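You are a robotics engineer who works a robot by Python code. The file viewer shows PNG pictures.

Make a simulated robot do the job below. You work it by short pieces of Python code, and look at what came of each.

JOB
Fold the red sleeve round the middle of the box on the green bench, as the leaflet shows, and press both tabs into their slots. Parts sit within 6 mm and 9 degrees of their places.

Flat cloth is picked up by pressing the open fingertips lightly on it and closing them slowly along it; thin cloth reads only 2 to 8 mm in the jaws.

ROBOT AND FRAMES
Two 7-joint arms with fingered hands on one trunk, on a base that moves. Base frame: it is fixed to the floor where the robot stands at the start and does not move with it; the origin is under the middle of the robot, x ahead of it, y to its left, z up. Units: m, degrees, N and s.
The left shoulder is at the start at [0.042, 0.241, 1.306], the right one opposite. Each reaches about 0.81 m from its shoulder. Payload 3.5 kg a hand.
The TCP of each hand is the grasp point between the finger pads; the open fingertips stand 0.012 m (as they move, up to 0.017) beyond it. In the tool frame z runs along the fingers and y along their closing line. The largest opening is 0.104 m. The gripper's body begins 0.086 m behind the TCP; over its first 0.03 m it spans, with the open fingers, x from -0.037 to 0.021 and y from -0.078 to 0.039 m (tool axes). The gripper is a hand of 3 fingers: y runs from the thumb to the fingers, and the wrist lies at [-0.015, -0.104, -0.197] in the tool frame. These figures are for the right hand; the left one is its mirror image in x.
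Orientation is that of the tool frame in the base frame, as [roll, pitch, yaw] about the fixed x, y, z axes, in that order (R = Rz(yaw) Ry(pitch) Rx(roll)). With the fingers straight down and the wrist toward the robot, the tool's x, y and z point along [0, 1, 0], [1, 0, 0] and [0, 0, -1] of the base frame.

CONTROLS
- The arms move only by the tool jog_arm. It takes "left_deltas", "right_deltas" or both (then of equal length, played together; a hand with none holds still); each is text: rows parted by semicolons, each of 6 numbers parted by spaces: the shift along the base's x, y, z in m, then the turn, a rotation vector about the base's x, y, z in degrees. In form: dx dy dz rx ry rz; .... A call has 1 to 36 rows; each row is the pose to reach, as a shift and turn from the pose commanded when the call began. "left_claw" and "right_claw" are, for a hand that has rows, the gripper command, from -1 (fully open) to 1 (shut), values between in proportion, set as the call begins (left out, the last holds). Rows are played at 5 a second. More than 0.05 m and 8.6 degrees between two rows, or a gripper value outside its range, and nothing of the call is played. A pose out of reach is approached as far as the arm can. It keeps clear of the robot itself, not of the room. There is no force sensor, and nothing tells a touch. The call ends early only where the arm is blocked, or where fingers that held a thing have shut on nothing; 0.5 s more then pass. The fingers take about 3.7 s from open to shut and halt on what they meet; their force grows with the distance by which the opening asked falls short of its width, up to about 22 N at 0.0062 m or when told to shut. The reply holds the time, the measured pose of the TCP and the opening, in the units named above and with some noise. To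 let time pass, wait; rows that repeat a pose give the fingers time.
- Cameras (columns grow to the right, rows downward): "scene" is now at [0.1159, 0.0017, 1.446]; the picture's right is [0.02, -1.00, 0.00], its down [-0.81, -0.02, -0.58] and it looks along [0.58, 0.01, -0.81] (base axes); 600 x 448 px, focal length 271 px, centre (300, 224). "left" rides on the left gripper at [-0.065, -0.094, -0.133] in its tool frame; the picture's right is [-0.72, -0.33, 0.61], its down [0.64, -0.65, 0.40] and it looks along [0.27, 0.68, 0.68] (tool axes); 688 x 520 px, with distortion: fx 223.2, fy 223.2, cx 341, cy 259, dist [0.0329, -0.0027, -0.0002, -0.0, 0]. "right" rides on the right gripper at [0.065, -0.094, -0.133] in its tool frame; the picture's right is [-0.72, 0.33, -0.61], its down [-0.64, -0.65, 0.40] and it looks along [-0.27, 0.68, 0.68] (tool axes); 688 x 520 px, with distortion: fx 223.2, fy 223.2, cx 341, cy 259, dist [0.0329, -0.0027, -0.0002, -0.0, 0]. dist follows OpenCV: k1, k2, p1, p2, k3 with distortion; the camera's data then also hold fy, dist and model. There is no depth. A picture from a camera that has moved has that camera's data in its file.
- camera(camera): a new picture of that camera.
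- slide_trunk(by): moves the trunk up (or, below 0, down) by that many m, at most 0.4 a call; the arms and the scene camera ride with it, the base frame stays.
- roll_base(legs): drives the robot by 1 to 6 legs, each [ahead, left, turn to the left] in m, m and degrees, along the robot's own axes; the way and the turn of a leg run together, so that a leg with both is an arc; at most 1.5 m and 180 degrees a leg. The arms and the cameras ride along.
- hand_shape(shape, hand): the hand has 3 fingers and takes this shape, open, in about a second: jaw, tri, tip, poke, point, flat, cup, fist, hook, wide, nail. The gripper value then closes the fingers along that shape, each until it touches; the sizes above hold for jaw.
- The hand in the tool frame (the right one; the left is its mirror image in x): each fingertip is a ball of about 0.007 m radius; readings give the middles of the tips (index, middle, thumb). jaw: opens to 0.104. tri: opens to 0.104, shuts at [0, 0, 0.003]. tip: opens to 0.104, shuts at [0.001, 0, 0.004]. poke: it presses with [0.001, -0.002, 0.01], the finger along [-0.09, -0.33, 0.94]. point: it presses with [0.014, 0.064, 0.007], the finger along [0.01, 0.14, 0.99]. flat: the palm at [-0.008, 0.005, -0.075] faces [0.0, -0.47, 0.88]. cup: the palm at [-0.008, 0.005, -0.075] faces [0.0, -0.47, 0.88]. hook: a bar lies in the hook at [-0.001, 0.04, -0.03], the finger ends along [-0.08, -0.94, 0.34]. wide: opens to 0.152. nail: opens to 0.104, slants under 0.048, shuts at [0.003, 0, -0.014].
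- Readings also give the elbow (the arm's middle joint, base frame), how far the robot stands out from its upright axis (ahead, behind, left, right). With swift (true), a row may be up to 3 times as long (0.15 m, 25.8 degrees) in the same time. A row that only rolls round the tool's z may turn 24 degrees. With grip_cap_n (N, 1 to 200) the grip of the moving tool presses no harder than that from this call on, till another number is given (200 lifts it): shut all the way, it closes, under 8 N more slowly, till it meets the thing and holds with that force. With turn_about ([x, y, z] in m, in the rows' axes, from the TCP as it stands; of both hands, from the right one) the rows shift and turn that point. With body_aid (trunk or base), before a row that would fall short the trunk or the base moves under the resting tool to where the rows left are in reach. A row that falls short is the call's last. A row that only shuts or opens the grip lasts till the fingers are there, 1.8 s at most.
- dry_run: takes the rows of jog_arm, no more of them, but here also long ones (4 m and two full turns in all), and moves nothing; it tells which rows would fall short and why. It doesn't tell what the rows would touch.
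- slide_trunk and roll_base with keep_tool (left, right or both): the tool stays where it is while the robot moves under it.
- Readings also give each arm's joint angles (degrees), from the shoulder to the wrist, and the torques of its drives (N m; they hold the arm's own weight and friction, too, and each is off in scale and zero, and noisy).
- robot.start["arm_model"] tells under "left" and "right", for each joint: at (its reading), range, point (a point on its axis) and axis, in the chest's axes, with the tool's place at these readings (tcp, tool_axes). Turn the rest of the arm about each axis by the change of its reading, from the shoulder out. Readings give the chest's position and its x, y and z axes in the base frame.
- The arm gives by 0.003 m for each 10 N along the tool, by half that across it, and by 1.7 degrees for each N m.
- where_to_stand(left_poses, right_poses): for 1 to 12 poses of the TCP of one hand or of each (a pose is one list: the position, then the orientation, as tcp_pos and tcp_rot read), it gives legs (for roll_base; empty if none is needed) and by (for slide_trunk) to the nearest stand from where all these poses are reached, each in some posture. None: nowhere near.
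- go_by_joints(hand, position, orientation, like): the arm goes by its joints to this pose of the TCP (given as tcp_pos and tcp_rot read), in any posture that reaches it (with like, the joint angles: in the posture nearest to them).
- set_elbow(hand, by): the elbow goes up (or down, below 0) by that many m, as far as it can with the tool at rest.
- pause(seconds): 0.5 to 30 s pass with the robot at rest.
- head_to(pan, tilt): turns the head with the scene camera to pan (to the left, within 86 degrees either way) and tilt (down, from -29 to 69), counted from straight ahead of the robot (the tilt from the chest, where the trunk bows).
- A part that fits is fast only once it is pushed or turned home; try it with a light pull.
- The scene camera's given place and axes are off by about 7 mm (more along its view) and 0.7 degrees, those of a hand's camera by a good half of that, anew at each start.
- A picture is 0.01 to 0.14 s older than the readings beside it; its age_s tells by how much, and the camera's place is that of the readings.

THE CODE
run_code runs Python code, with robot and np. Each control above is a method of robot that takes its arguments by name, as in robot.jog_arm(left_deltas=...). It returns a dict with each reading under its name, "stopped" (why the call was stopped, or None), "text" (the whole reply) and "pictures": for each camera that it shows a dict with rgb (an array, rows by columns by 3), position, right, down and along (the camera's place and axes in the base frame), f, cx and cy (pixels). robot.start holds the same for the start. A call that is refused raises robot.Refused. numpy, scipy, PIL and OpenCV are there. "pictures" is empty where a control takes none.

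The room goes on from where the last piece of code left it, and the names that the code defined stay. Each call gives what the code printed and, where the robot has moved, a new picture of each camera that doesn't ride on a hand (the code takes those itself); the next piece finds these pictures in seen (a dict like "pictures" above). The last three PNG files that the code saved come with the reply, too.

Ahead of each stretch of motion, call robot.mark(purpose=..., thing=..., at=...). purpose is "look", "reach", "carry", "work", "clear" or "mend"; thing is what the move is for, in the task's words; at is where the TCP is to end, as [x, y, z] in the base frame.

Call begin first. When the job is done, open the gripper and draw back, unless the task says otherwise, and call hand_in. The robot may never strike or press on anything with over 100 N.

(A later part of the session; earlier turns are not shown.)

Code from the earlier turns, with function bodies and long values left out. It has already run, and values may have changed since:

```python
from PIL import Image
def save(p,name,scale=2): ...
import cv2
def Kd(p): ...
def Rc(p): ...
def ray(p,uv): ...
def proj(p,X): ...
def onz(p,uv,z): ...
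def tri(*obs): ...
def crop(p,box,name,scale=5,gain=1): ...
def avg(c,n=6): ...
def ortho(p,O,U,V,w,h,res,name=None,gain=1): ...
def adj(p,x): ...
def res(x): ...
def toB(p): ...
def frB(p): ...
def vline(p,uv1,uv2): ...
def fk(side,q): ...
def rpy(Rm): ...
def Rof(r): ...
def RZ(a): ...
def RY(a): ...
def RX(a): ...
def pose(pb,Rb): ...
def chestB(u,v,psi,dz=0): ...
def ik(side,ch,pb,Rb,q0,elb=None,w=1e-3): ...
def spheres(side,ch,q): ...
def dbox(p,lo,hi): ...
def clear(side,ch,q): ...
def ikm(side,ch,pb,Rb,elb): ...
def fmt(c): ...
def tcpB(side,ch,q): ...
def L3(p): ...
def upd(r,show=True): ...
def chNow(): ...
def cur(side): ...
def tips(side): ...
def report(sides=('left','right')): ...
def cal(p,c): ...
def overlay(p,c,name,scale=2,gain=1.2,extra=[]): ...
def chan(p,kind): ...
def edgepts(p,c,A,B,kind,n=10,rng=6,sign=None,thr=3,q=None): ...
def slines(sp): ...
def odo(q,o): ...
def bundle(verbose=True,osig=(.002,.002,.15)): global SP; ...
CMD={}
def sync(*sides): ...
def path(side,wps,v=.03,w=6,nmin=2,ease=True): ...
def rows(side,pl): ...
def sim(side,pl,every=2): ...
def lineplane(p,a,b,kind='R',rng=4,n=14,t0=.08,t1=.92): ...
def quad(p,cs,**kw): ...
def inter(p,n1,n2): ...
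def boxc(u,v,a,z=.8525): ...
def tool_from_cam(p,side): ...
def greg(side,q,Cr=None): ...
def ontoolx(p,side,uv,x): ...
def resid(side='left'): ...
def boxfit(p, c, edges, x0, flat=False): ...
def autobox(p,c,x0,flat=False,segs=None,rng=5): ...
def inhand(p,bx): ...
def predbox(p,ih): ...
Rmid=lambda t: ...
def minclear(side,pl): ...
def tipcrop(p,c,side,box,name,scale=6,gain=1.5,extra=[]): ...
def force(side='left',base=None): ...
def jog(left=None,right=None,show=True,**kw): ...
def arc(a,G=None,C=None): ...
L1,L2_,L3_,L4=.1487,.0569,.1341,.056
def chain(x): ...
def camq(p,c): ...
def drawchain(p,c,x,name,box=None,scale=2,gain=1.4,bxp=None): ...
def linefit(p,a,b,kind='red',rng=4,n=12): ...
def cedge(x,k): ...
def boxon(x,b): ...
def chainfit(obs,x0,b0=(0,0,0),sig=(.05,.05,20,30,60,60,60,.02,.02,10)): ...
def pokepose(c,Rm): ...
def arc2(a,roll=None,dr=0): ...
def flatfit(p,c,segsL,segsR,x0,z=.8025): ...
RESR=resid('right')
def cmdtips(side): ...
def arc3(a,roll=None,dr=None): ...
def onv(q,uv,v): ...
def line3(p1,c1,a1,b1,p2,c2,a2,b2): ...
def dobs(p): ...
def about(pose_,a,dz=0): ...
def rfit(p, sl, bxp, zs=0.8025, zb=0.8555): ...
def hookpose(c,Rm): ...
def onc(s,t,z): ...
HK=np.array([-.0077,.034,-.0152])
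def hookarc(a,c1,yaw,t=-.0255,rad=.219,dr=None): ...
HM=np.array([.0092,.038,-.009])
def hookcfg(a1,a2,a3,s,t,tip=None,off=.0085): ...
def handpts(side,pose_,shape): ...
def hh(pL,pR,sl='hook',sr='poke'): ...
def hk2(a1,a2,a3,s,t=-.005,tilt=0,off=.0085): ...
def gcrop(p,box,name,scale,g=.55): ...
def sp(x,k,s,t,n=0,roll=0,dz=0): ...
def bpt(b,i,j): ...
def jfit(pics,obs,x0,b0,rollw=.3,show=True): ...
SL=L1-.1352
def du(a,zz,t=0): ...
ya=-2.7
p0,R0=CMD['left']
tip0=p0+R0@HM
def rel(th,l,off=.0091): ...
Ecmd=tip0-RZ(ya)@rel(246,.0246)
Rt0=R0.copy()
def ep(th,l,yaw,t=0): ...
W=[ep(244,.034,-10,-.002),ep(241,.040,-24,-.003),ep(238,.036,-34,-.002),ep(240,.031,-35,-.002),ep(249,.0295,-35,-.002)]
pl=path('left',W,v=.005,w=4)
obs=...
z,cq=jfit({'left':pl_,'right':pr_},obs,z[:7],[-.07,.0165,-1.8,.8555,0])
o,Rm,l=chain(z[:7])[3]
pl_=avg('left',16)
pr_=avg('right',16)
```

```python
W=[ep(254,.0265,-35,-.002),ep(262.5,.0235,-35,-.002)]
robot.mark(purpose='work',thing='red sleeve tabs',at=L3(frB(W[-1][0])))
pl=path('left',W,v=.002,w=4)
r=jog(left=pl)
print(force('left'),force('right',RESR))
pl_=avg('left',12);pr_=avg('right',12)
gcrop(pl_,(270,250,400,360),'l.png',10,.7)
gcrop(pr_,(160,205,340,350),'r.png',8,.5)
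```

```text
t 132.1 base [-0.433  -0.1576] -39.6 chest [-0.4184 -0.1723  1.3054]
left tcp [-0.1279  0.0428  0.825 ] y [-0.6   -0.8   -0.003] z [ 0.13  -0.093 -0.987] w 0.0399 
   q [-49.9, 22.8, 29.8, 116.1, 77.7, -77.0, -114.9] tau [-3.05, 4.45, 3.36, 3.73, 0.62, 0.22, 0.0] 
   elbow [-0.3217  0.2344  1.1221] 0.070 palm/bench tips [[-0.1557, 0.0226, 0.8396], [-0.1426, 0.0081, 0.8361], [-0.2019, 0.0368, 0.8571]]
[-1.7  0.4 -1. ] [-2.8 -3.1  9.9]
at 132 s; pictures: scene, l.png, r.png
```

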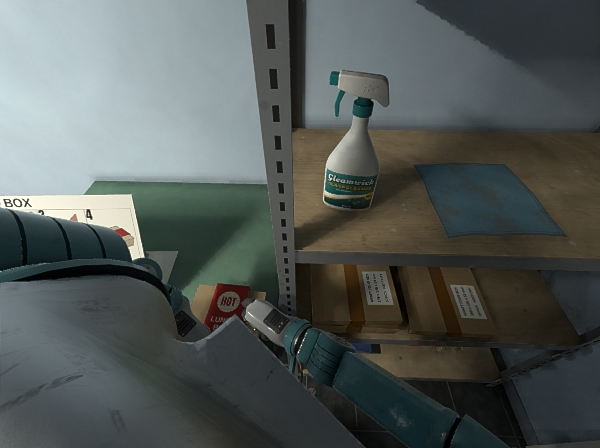

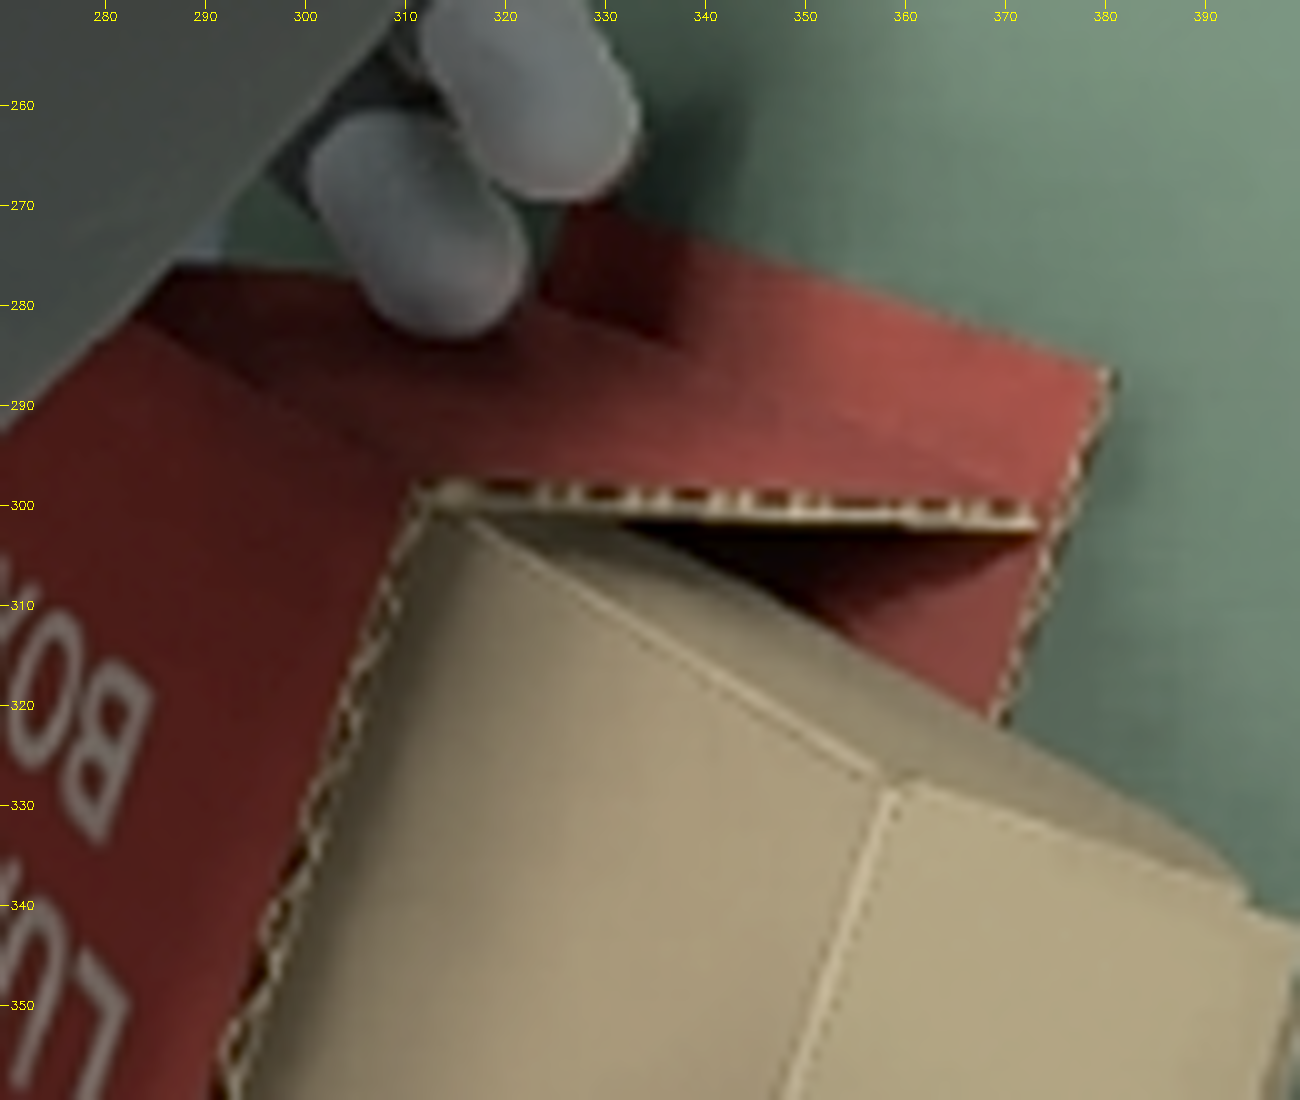

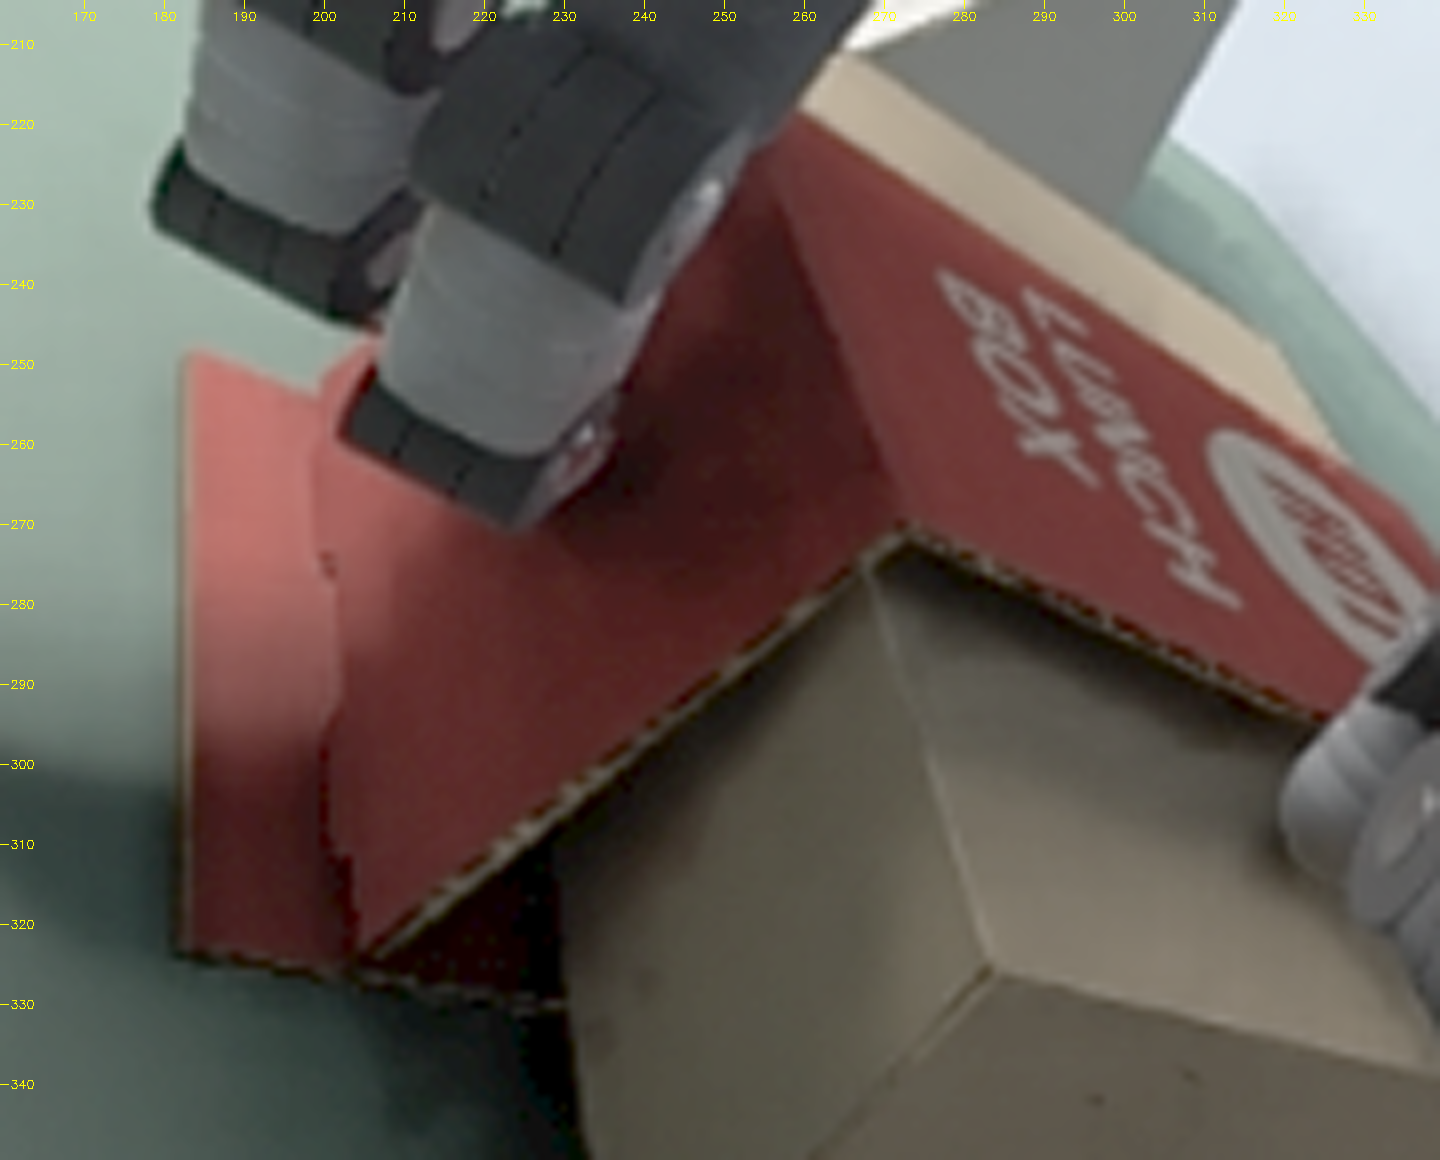

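```python
obs=[('left',(0,0,.04),(380.5,286.5)),('left',(3,L4,.04),(373.2,301.2)),('left',(3,0,.04),(312,299.3)),('left',('b',-1,1),(359,328)),
('right',(0,0,-.04),(181.8,323.8)),('right',(0,0,.04,.001),(183.2,248.7)),('right',(3,L4,-.04),(204.8,324.2)),('right',(3,0,-.04),(273,271.3)),('right',(2,0,.04,-.001),(335.3,267.5)),('right',('b',-1,-1),(283.3,325.3)),('right',('b',1,1),(318.3,247.3))]
z,cq=jfit({'left':pl_,'right':pr_},obs,z[:7],[-.07,.0165,-1.8,.8555,0])
o,Rm,l=chain(z[:7])[3];print('middle tip in panel 4',Rm.T@(tips('left')[1]+z[13:16]-o))
def inbase(z,*a):
    o,Rm,l=chain(z[:7])[0];return np.round(Rm.T@(sp(z[:7],*a)-o),4)
print('end in base',inbase(z,3,L4,0),'tab end',inbase(z,3,L4+.0025,0),'slot',SL)
def ov(p,q,z,box,name,scale,g):
    gcrop(p,box,name,scale,g);im=np.array(Image.open(name))
    for t0 in(-.02,.02):
        P=np.array([sp(z[:7],0,SL+i*.0017,t0+j*.0109,.00125,roll=z[7]) for i,j in((1,1),(1,-1),(-1,-1),(-1,1))])
        cv2.polylines(im,[((proj(q,frB(P))+.5-box[:2])*scale).astype(np.int32)],True,(255,255,0),1)
    Image.fromarray(im).save(name)
ov(pr_,cq['right'],z,(170,240,240,335),'r.png',15,.5)
ov(pl_,cq['left'],z,(310,262,390,325),'l.png',15,.7)
```

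```text
sleeve [-0.004   0.0081 -2.9234  0.3414 81.9381 97.3842 80.2056  2.193 ] total 259.5 box [-0.0678  0.0113 -3.6367  0.8578  3.6928] cams [-0.0007 -0.     -0.0009 -0.0593  0.1455 -0.0733  0.0007  0.0001  0.0001  0.0432  0.2221 -0.1899]
res [[-0.3, 0.3], [-0.1, -0.5], [0.3, 0.1], [0.1, 0.0], [-0.0, 0.1], [-0.0, -0.5], [0.4, -0.1], [-0.2, 0.0], [-0.0, 0.5], [-0.0, 0.1], [-0.1, 0.1]]
box rel (ideal -0.0676,0) [-0.0639 -0.0001] c3 [-0.1304  0.0123  0.861 ] end [-0.1401  0.0149  0.806 ] slot [-0.139   0.015   0.8031]
middle tip in panel 4 [ 0.0263 -0.0072 -0.0082]
end in base [0.0124 0.     0.0029] tab end [0.012  0.     0.0004] slot 0.013500000000000012
at 132 s; pictures: r.png, l.png
```

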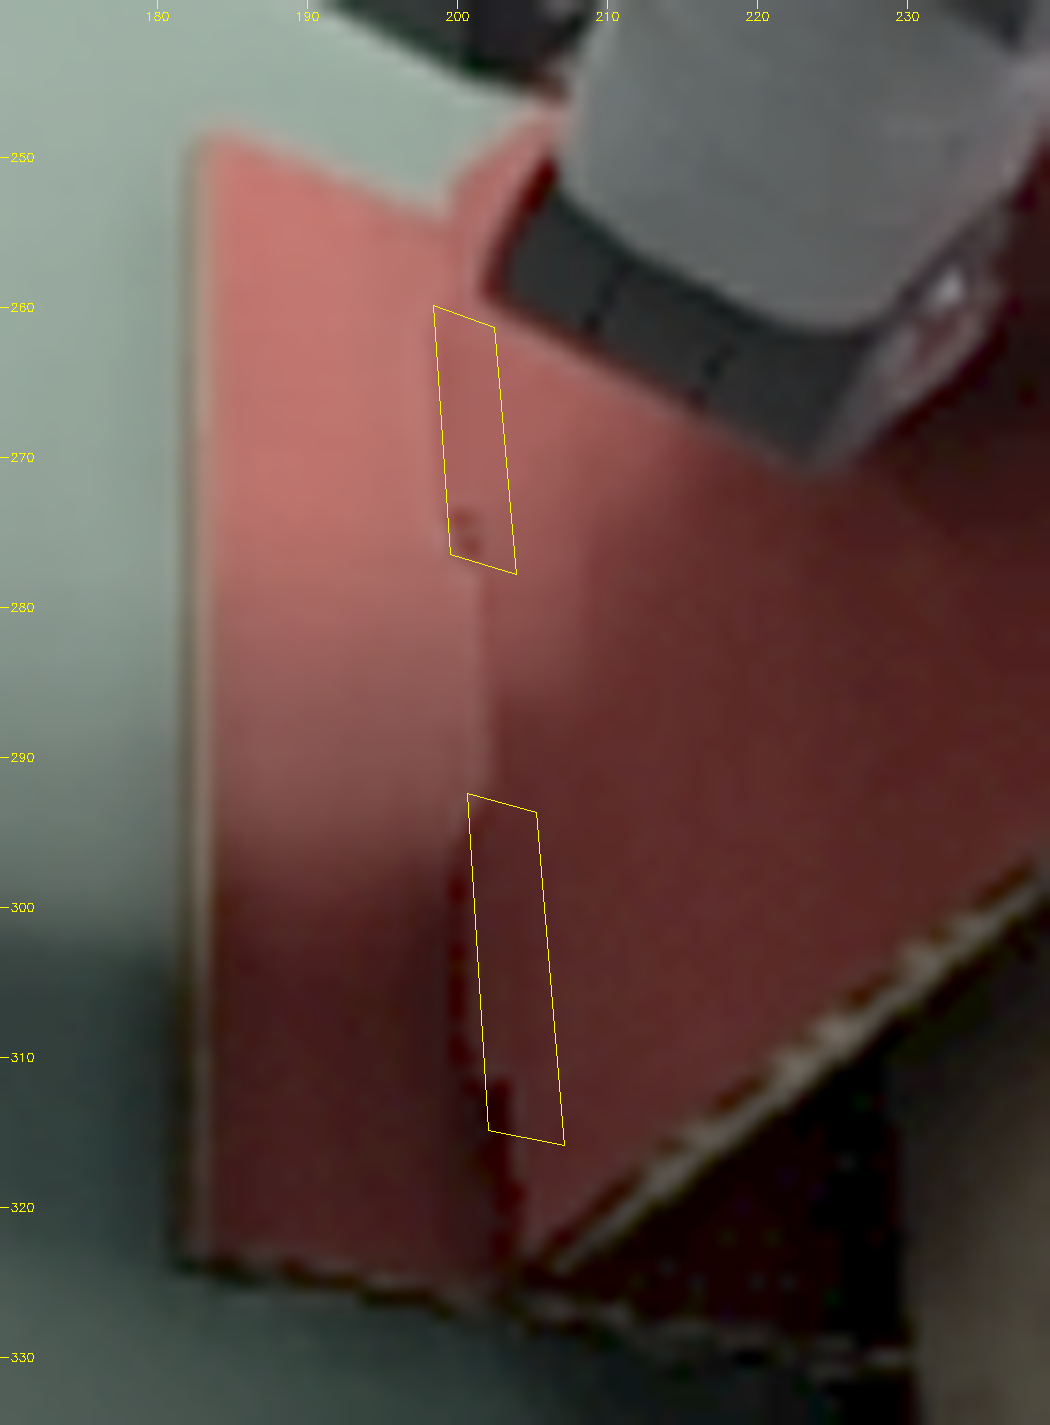

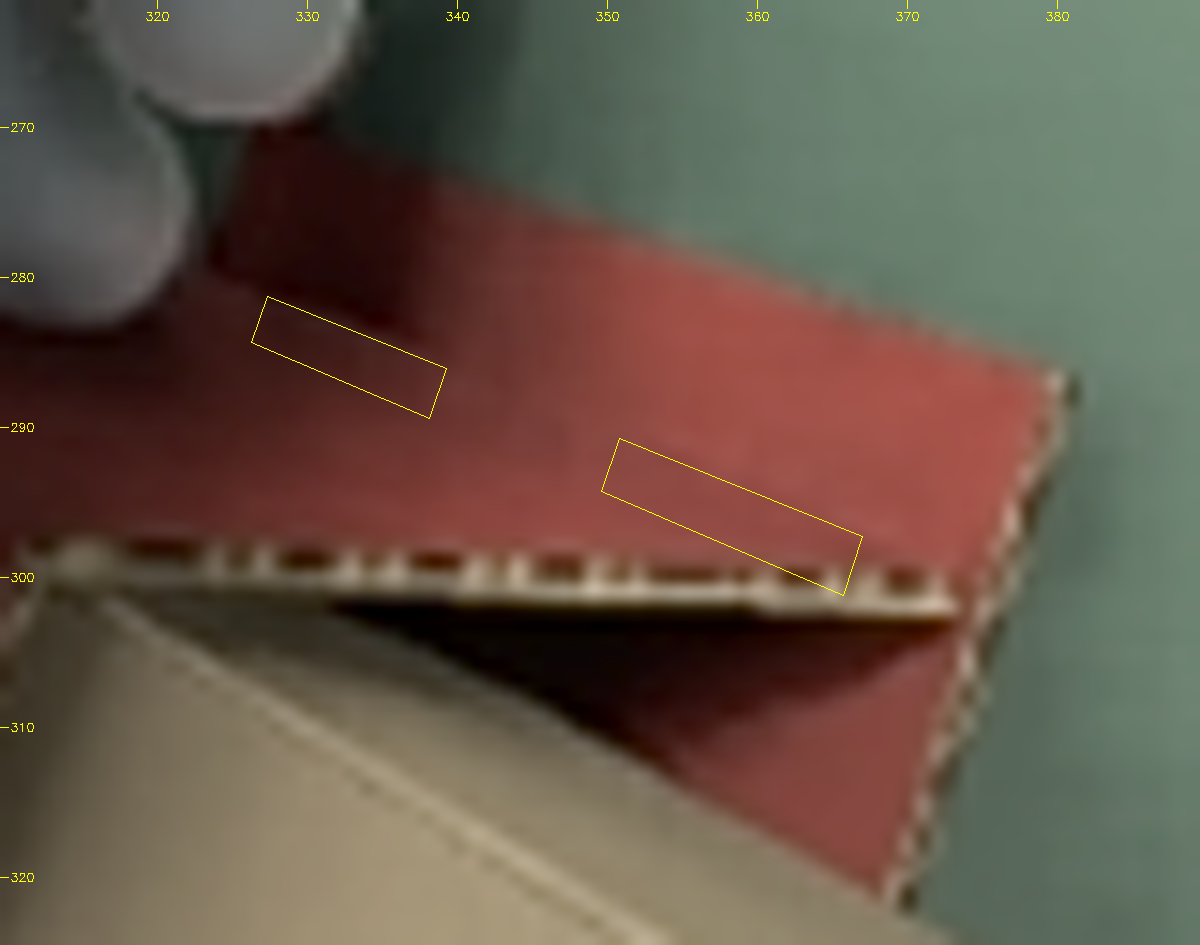

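```python
p0,R0=CMD['left']
W=[(p0+du(.0008,-.0004),None),(p0+du(.0006,-.003),None),(p0+du(.0003,-.006),None)]
robot.mark(purpose='work',thing='red sleeve tabs',at=L3(frB(W[-1][0])))
pl=path('left',W,v=.0015,w=4)
r=jog(left=pl)
print(force('left'),force('right',RESR))
pl_=avg('left',12);pr_=avg('right',12)
gcrop(pl_,(270,250,400,360),'l.png',10,.7)
gcrop(pr_,(160,205,340,350),'r.png',8,.5)
```

```text
t 133.9 base [-0.4331 -0.1577] -39.6 chest [-0.4182 -0.1722  1.3054]
left tcp [-0.1271  0.0439  0.8192] y [-0.599 -0.801 -0.003] z [ 0.131 -0.094 -0.987] w 0.0399 
   q [-49.3, 22.7, 29.2, 114.7, 77.5, -76.5, -115.8] tau [-4.24, 3.79, 2.91, 3.28, 0.6, -0.17, 0.0] 
   elbow [-0.3178  0.2296  1.1167] 0.064 palm/bench tips [[-0.1549, 0.0237, 0.8338], [-0.1428, 0.0093, 0.8302], [-0.2011, 0.0378, 0.8512]]
[ 0.2 -0.1 -0.3] [-1.7 -2.   9.8]
at 134 s; pictures: scene, l.png, r.png
```

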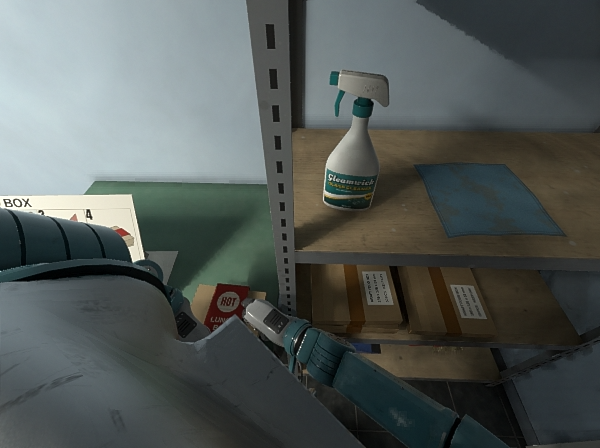

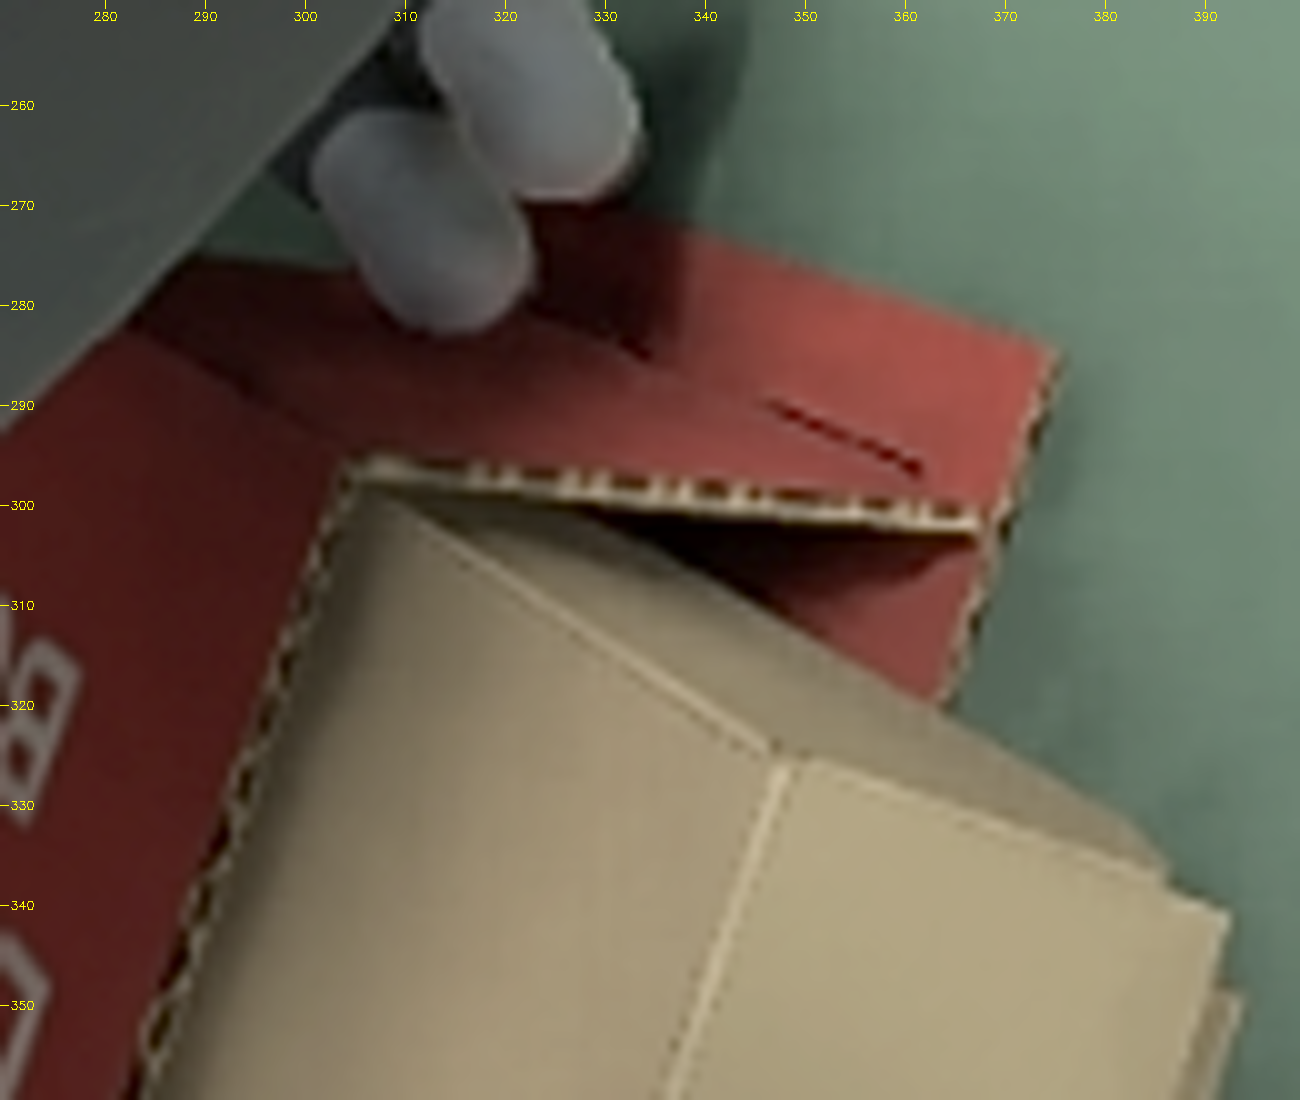

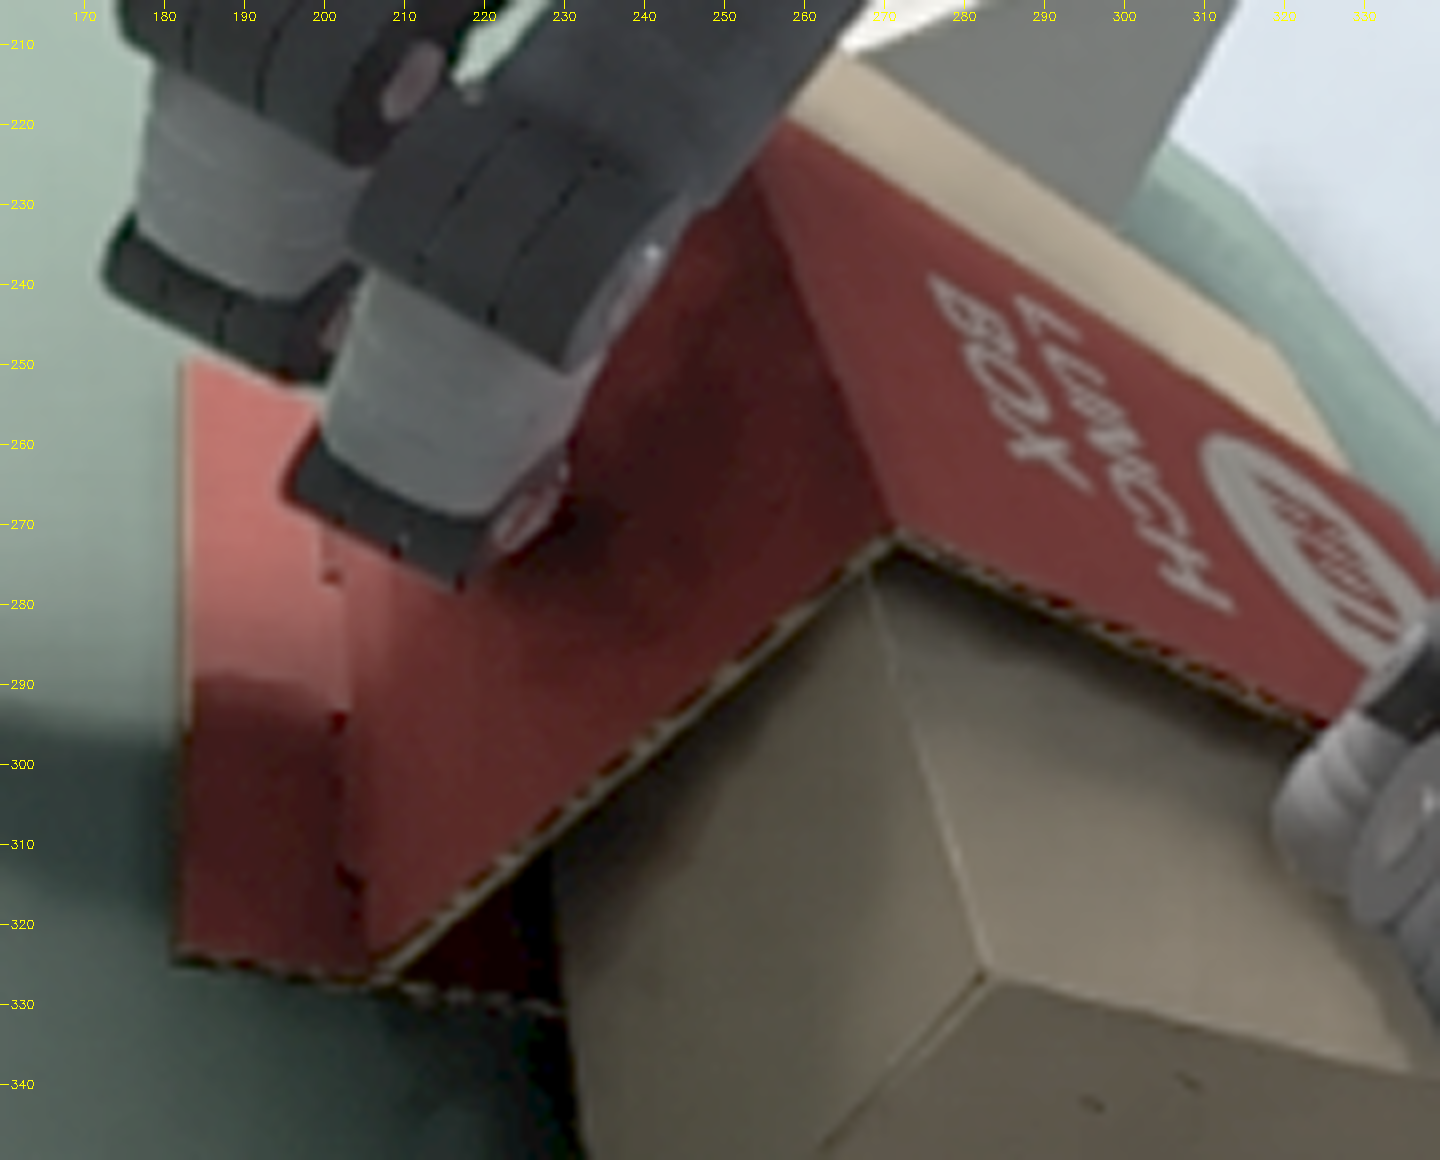

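```python
obs=[('left',(0,0,.04),(375.3,284.3)),('left',(3,L4,.04),(368,301.6)),('left',(3,0,.04),(304.5,296.7)),('left',('b',-1,1),(348.3,325.3)),
('right',(0,0,-.04),(181.6,324.5)),('right',(0,0,.04,.001),(182.8,249.4)),('right',(3,L4,-.04),(206,326)),('right',(3,0,-.04),(271.6,272)),('right',(2,0,.04,-.001),(334.6,267.8)),('right',('b',-1,-1),(282.8,326)),('right',('b',1,1),(318.3,247.6))]
z,cq=jfit({'left':pl_,'right':pr_},obs,z[:7],[-.07,.0165,-1.8,.8555,0])
o,Rm,l=chain(z[:7])[3];print('middle tip in panel 4',Rm.T@(tips('left')[1]+z[13:16]-o))
print('end in base',inbase(z,3,L4,0),'tab end',inbase(z,3,L4+.0025,0),'slot',SL)
pl_=avg('left',24);pr_=avg('right',24)
gcrop(pr_,(175,265,235,335),'r.png',20,.45)
gcrop(pl_,(320,270,382,315),'l.png',22,.7)
```

```text
sleeve [-0.0043  0.0091 -2.7711  0.2665 82.4927 97.0721 82.1016  2.0869] total 261.7 box [-0.0685  0.0116 -3.593   0.8581  3.7313] cams [-0.0004 -0.0002 -0.0011 -0.0633  0.0984 -0.039   0.0004  0.0003  0.0002  0.0894  0.229  -0.0846]
res [[-0.3, 0.4], [-0.1, -0.6], [0.4, 0.1], [0.0, 0.0], [-0.1, 0.0], [-0.1, -0.5], [0.5, -0.1], [-0.2, 0.1], [0.0, 0.4], [-0.0, 0.1], [-0.2, 0.1]]
box rel (ideal -0.0676,0) [-0.0642 -0.0006] c3 [-0.1312  0.0131  0.8605] end [-0.139   0.0155  0.805 ] slot [-0.1394  0.0156  0.803 ]
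middle tip in panel 4 [ 0.0312 -0.0068 -0.0075]
end in base [0.0139 0.     0.002 ] tab end [ 0.0136  0.     -0.0005] slot 0.013500000000000012
at 134 s; pictures: r.png, l.png
```

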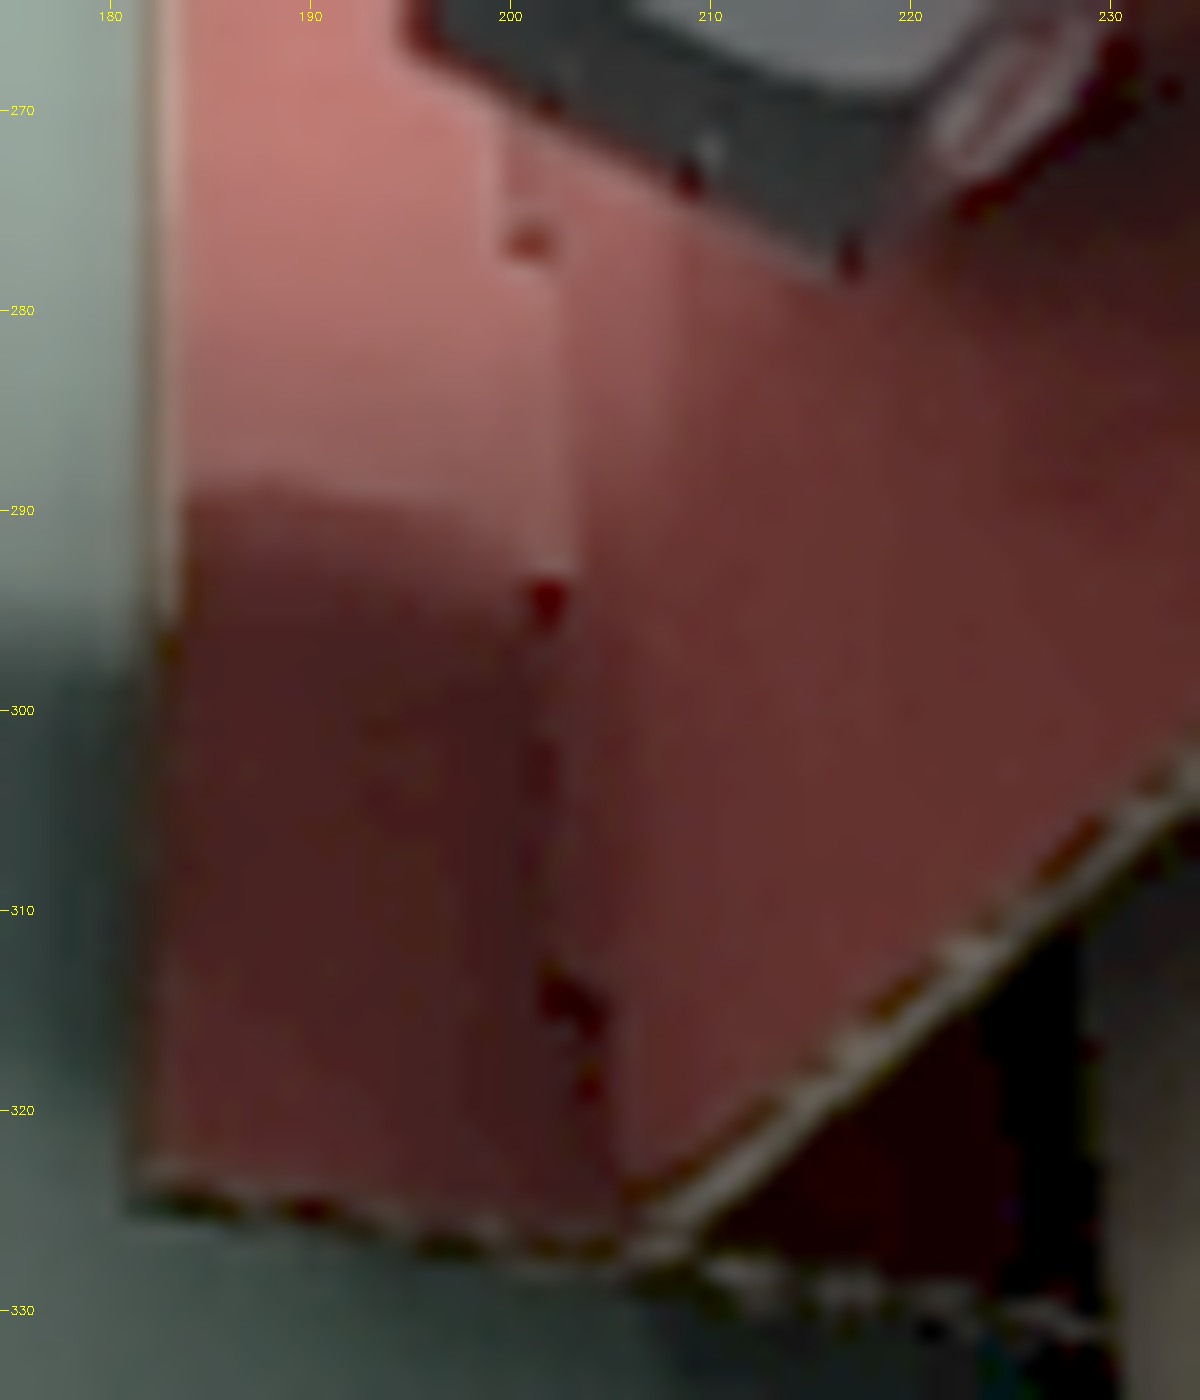

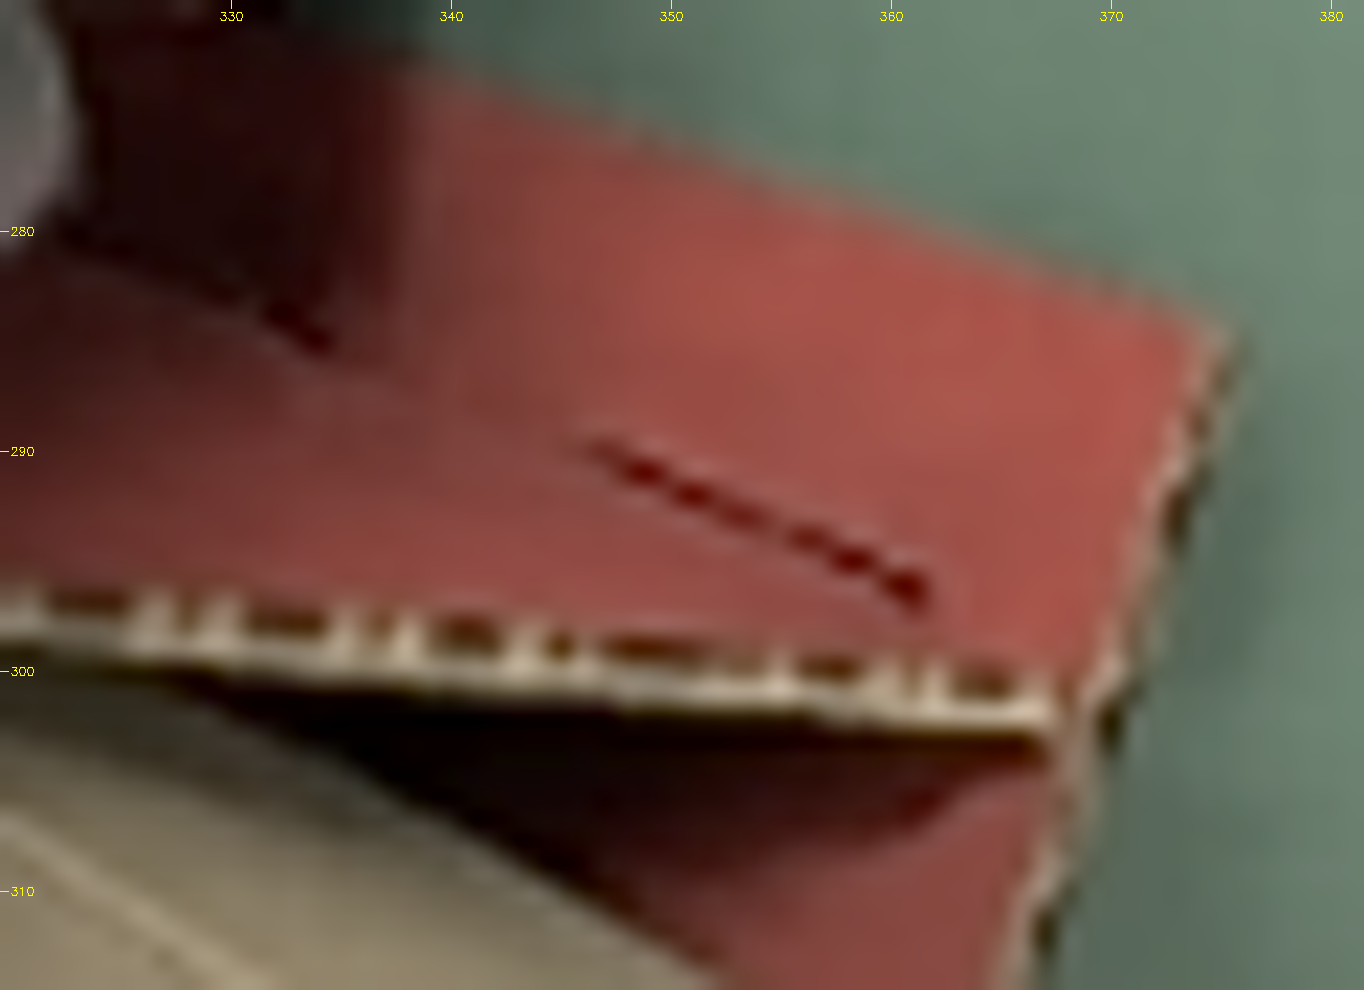

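```python
p0,R0=CMD['left'];print(p0+R0@HM)
W=[(p0+du(-.0031,-.019),None),(p0+du(-.0032,-.0215),None)]
pl=path('left',W,v=.004,w=4)
print(robot.dry_run(left_deltas=rows('left',pl))['text'])
robot.mark(purpose='work',thing='red sleeve tabs',at=L3(frB(W[-1][0])))
r=jog(left=pl)
print(force('left'),force('right',RESR))
pl_=avg('left',12);pr_=avg('right',12)
gcrop(pl_,(250,240,380,350),'l.png',10,.7)
gcrop(pr_,(140,205,340,350),'r.png',7,.5)
```

```text
[-0.1444  0.0082  0.8305]
every row is in reach
left fingertips at the last pose, as now bent (base frame): [[0.41, -0.124, 0.812], [0.427, -0.133, 0.809], [0.363, -0.126, 0.83]]
t 135.9 base [-0.433  -0.1576] -39.6 chest [-0.4182 -0.1722  1.3054]
left tcp [-0.1309  0.0426  0.797 ] y [-0.596 -0.803 -0.002] z [ 0.131 -0.095 -0.987] w 0.0393 
   q [-47.6, 22.1, 26.7, 110.7, 76.3, -74.7, -118.4] tau [-4.69, 3.39, 2.5, 3.27, 0.3, -0.28, -0.03] 
   elbow [-0.321   0.2235  1.112 ] 0.042 palm/bench tips [[-0.1587, 0.0223, 0.8117], [-0.1455, 0.0081, 0.8097], [-0.2049, 0.0363, 0.829]]
[ 0.6 -0.4  0.9] [-3.2 -3.5 11.3]
at 136 s; pictures: scene, l.png, r.png
```

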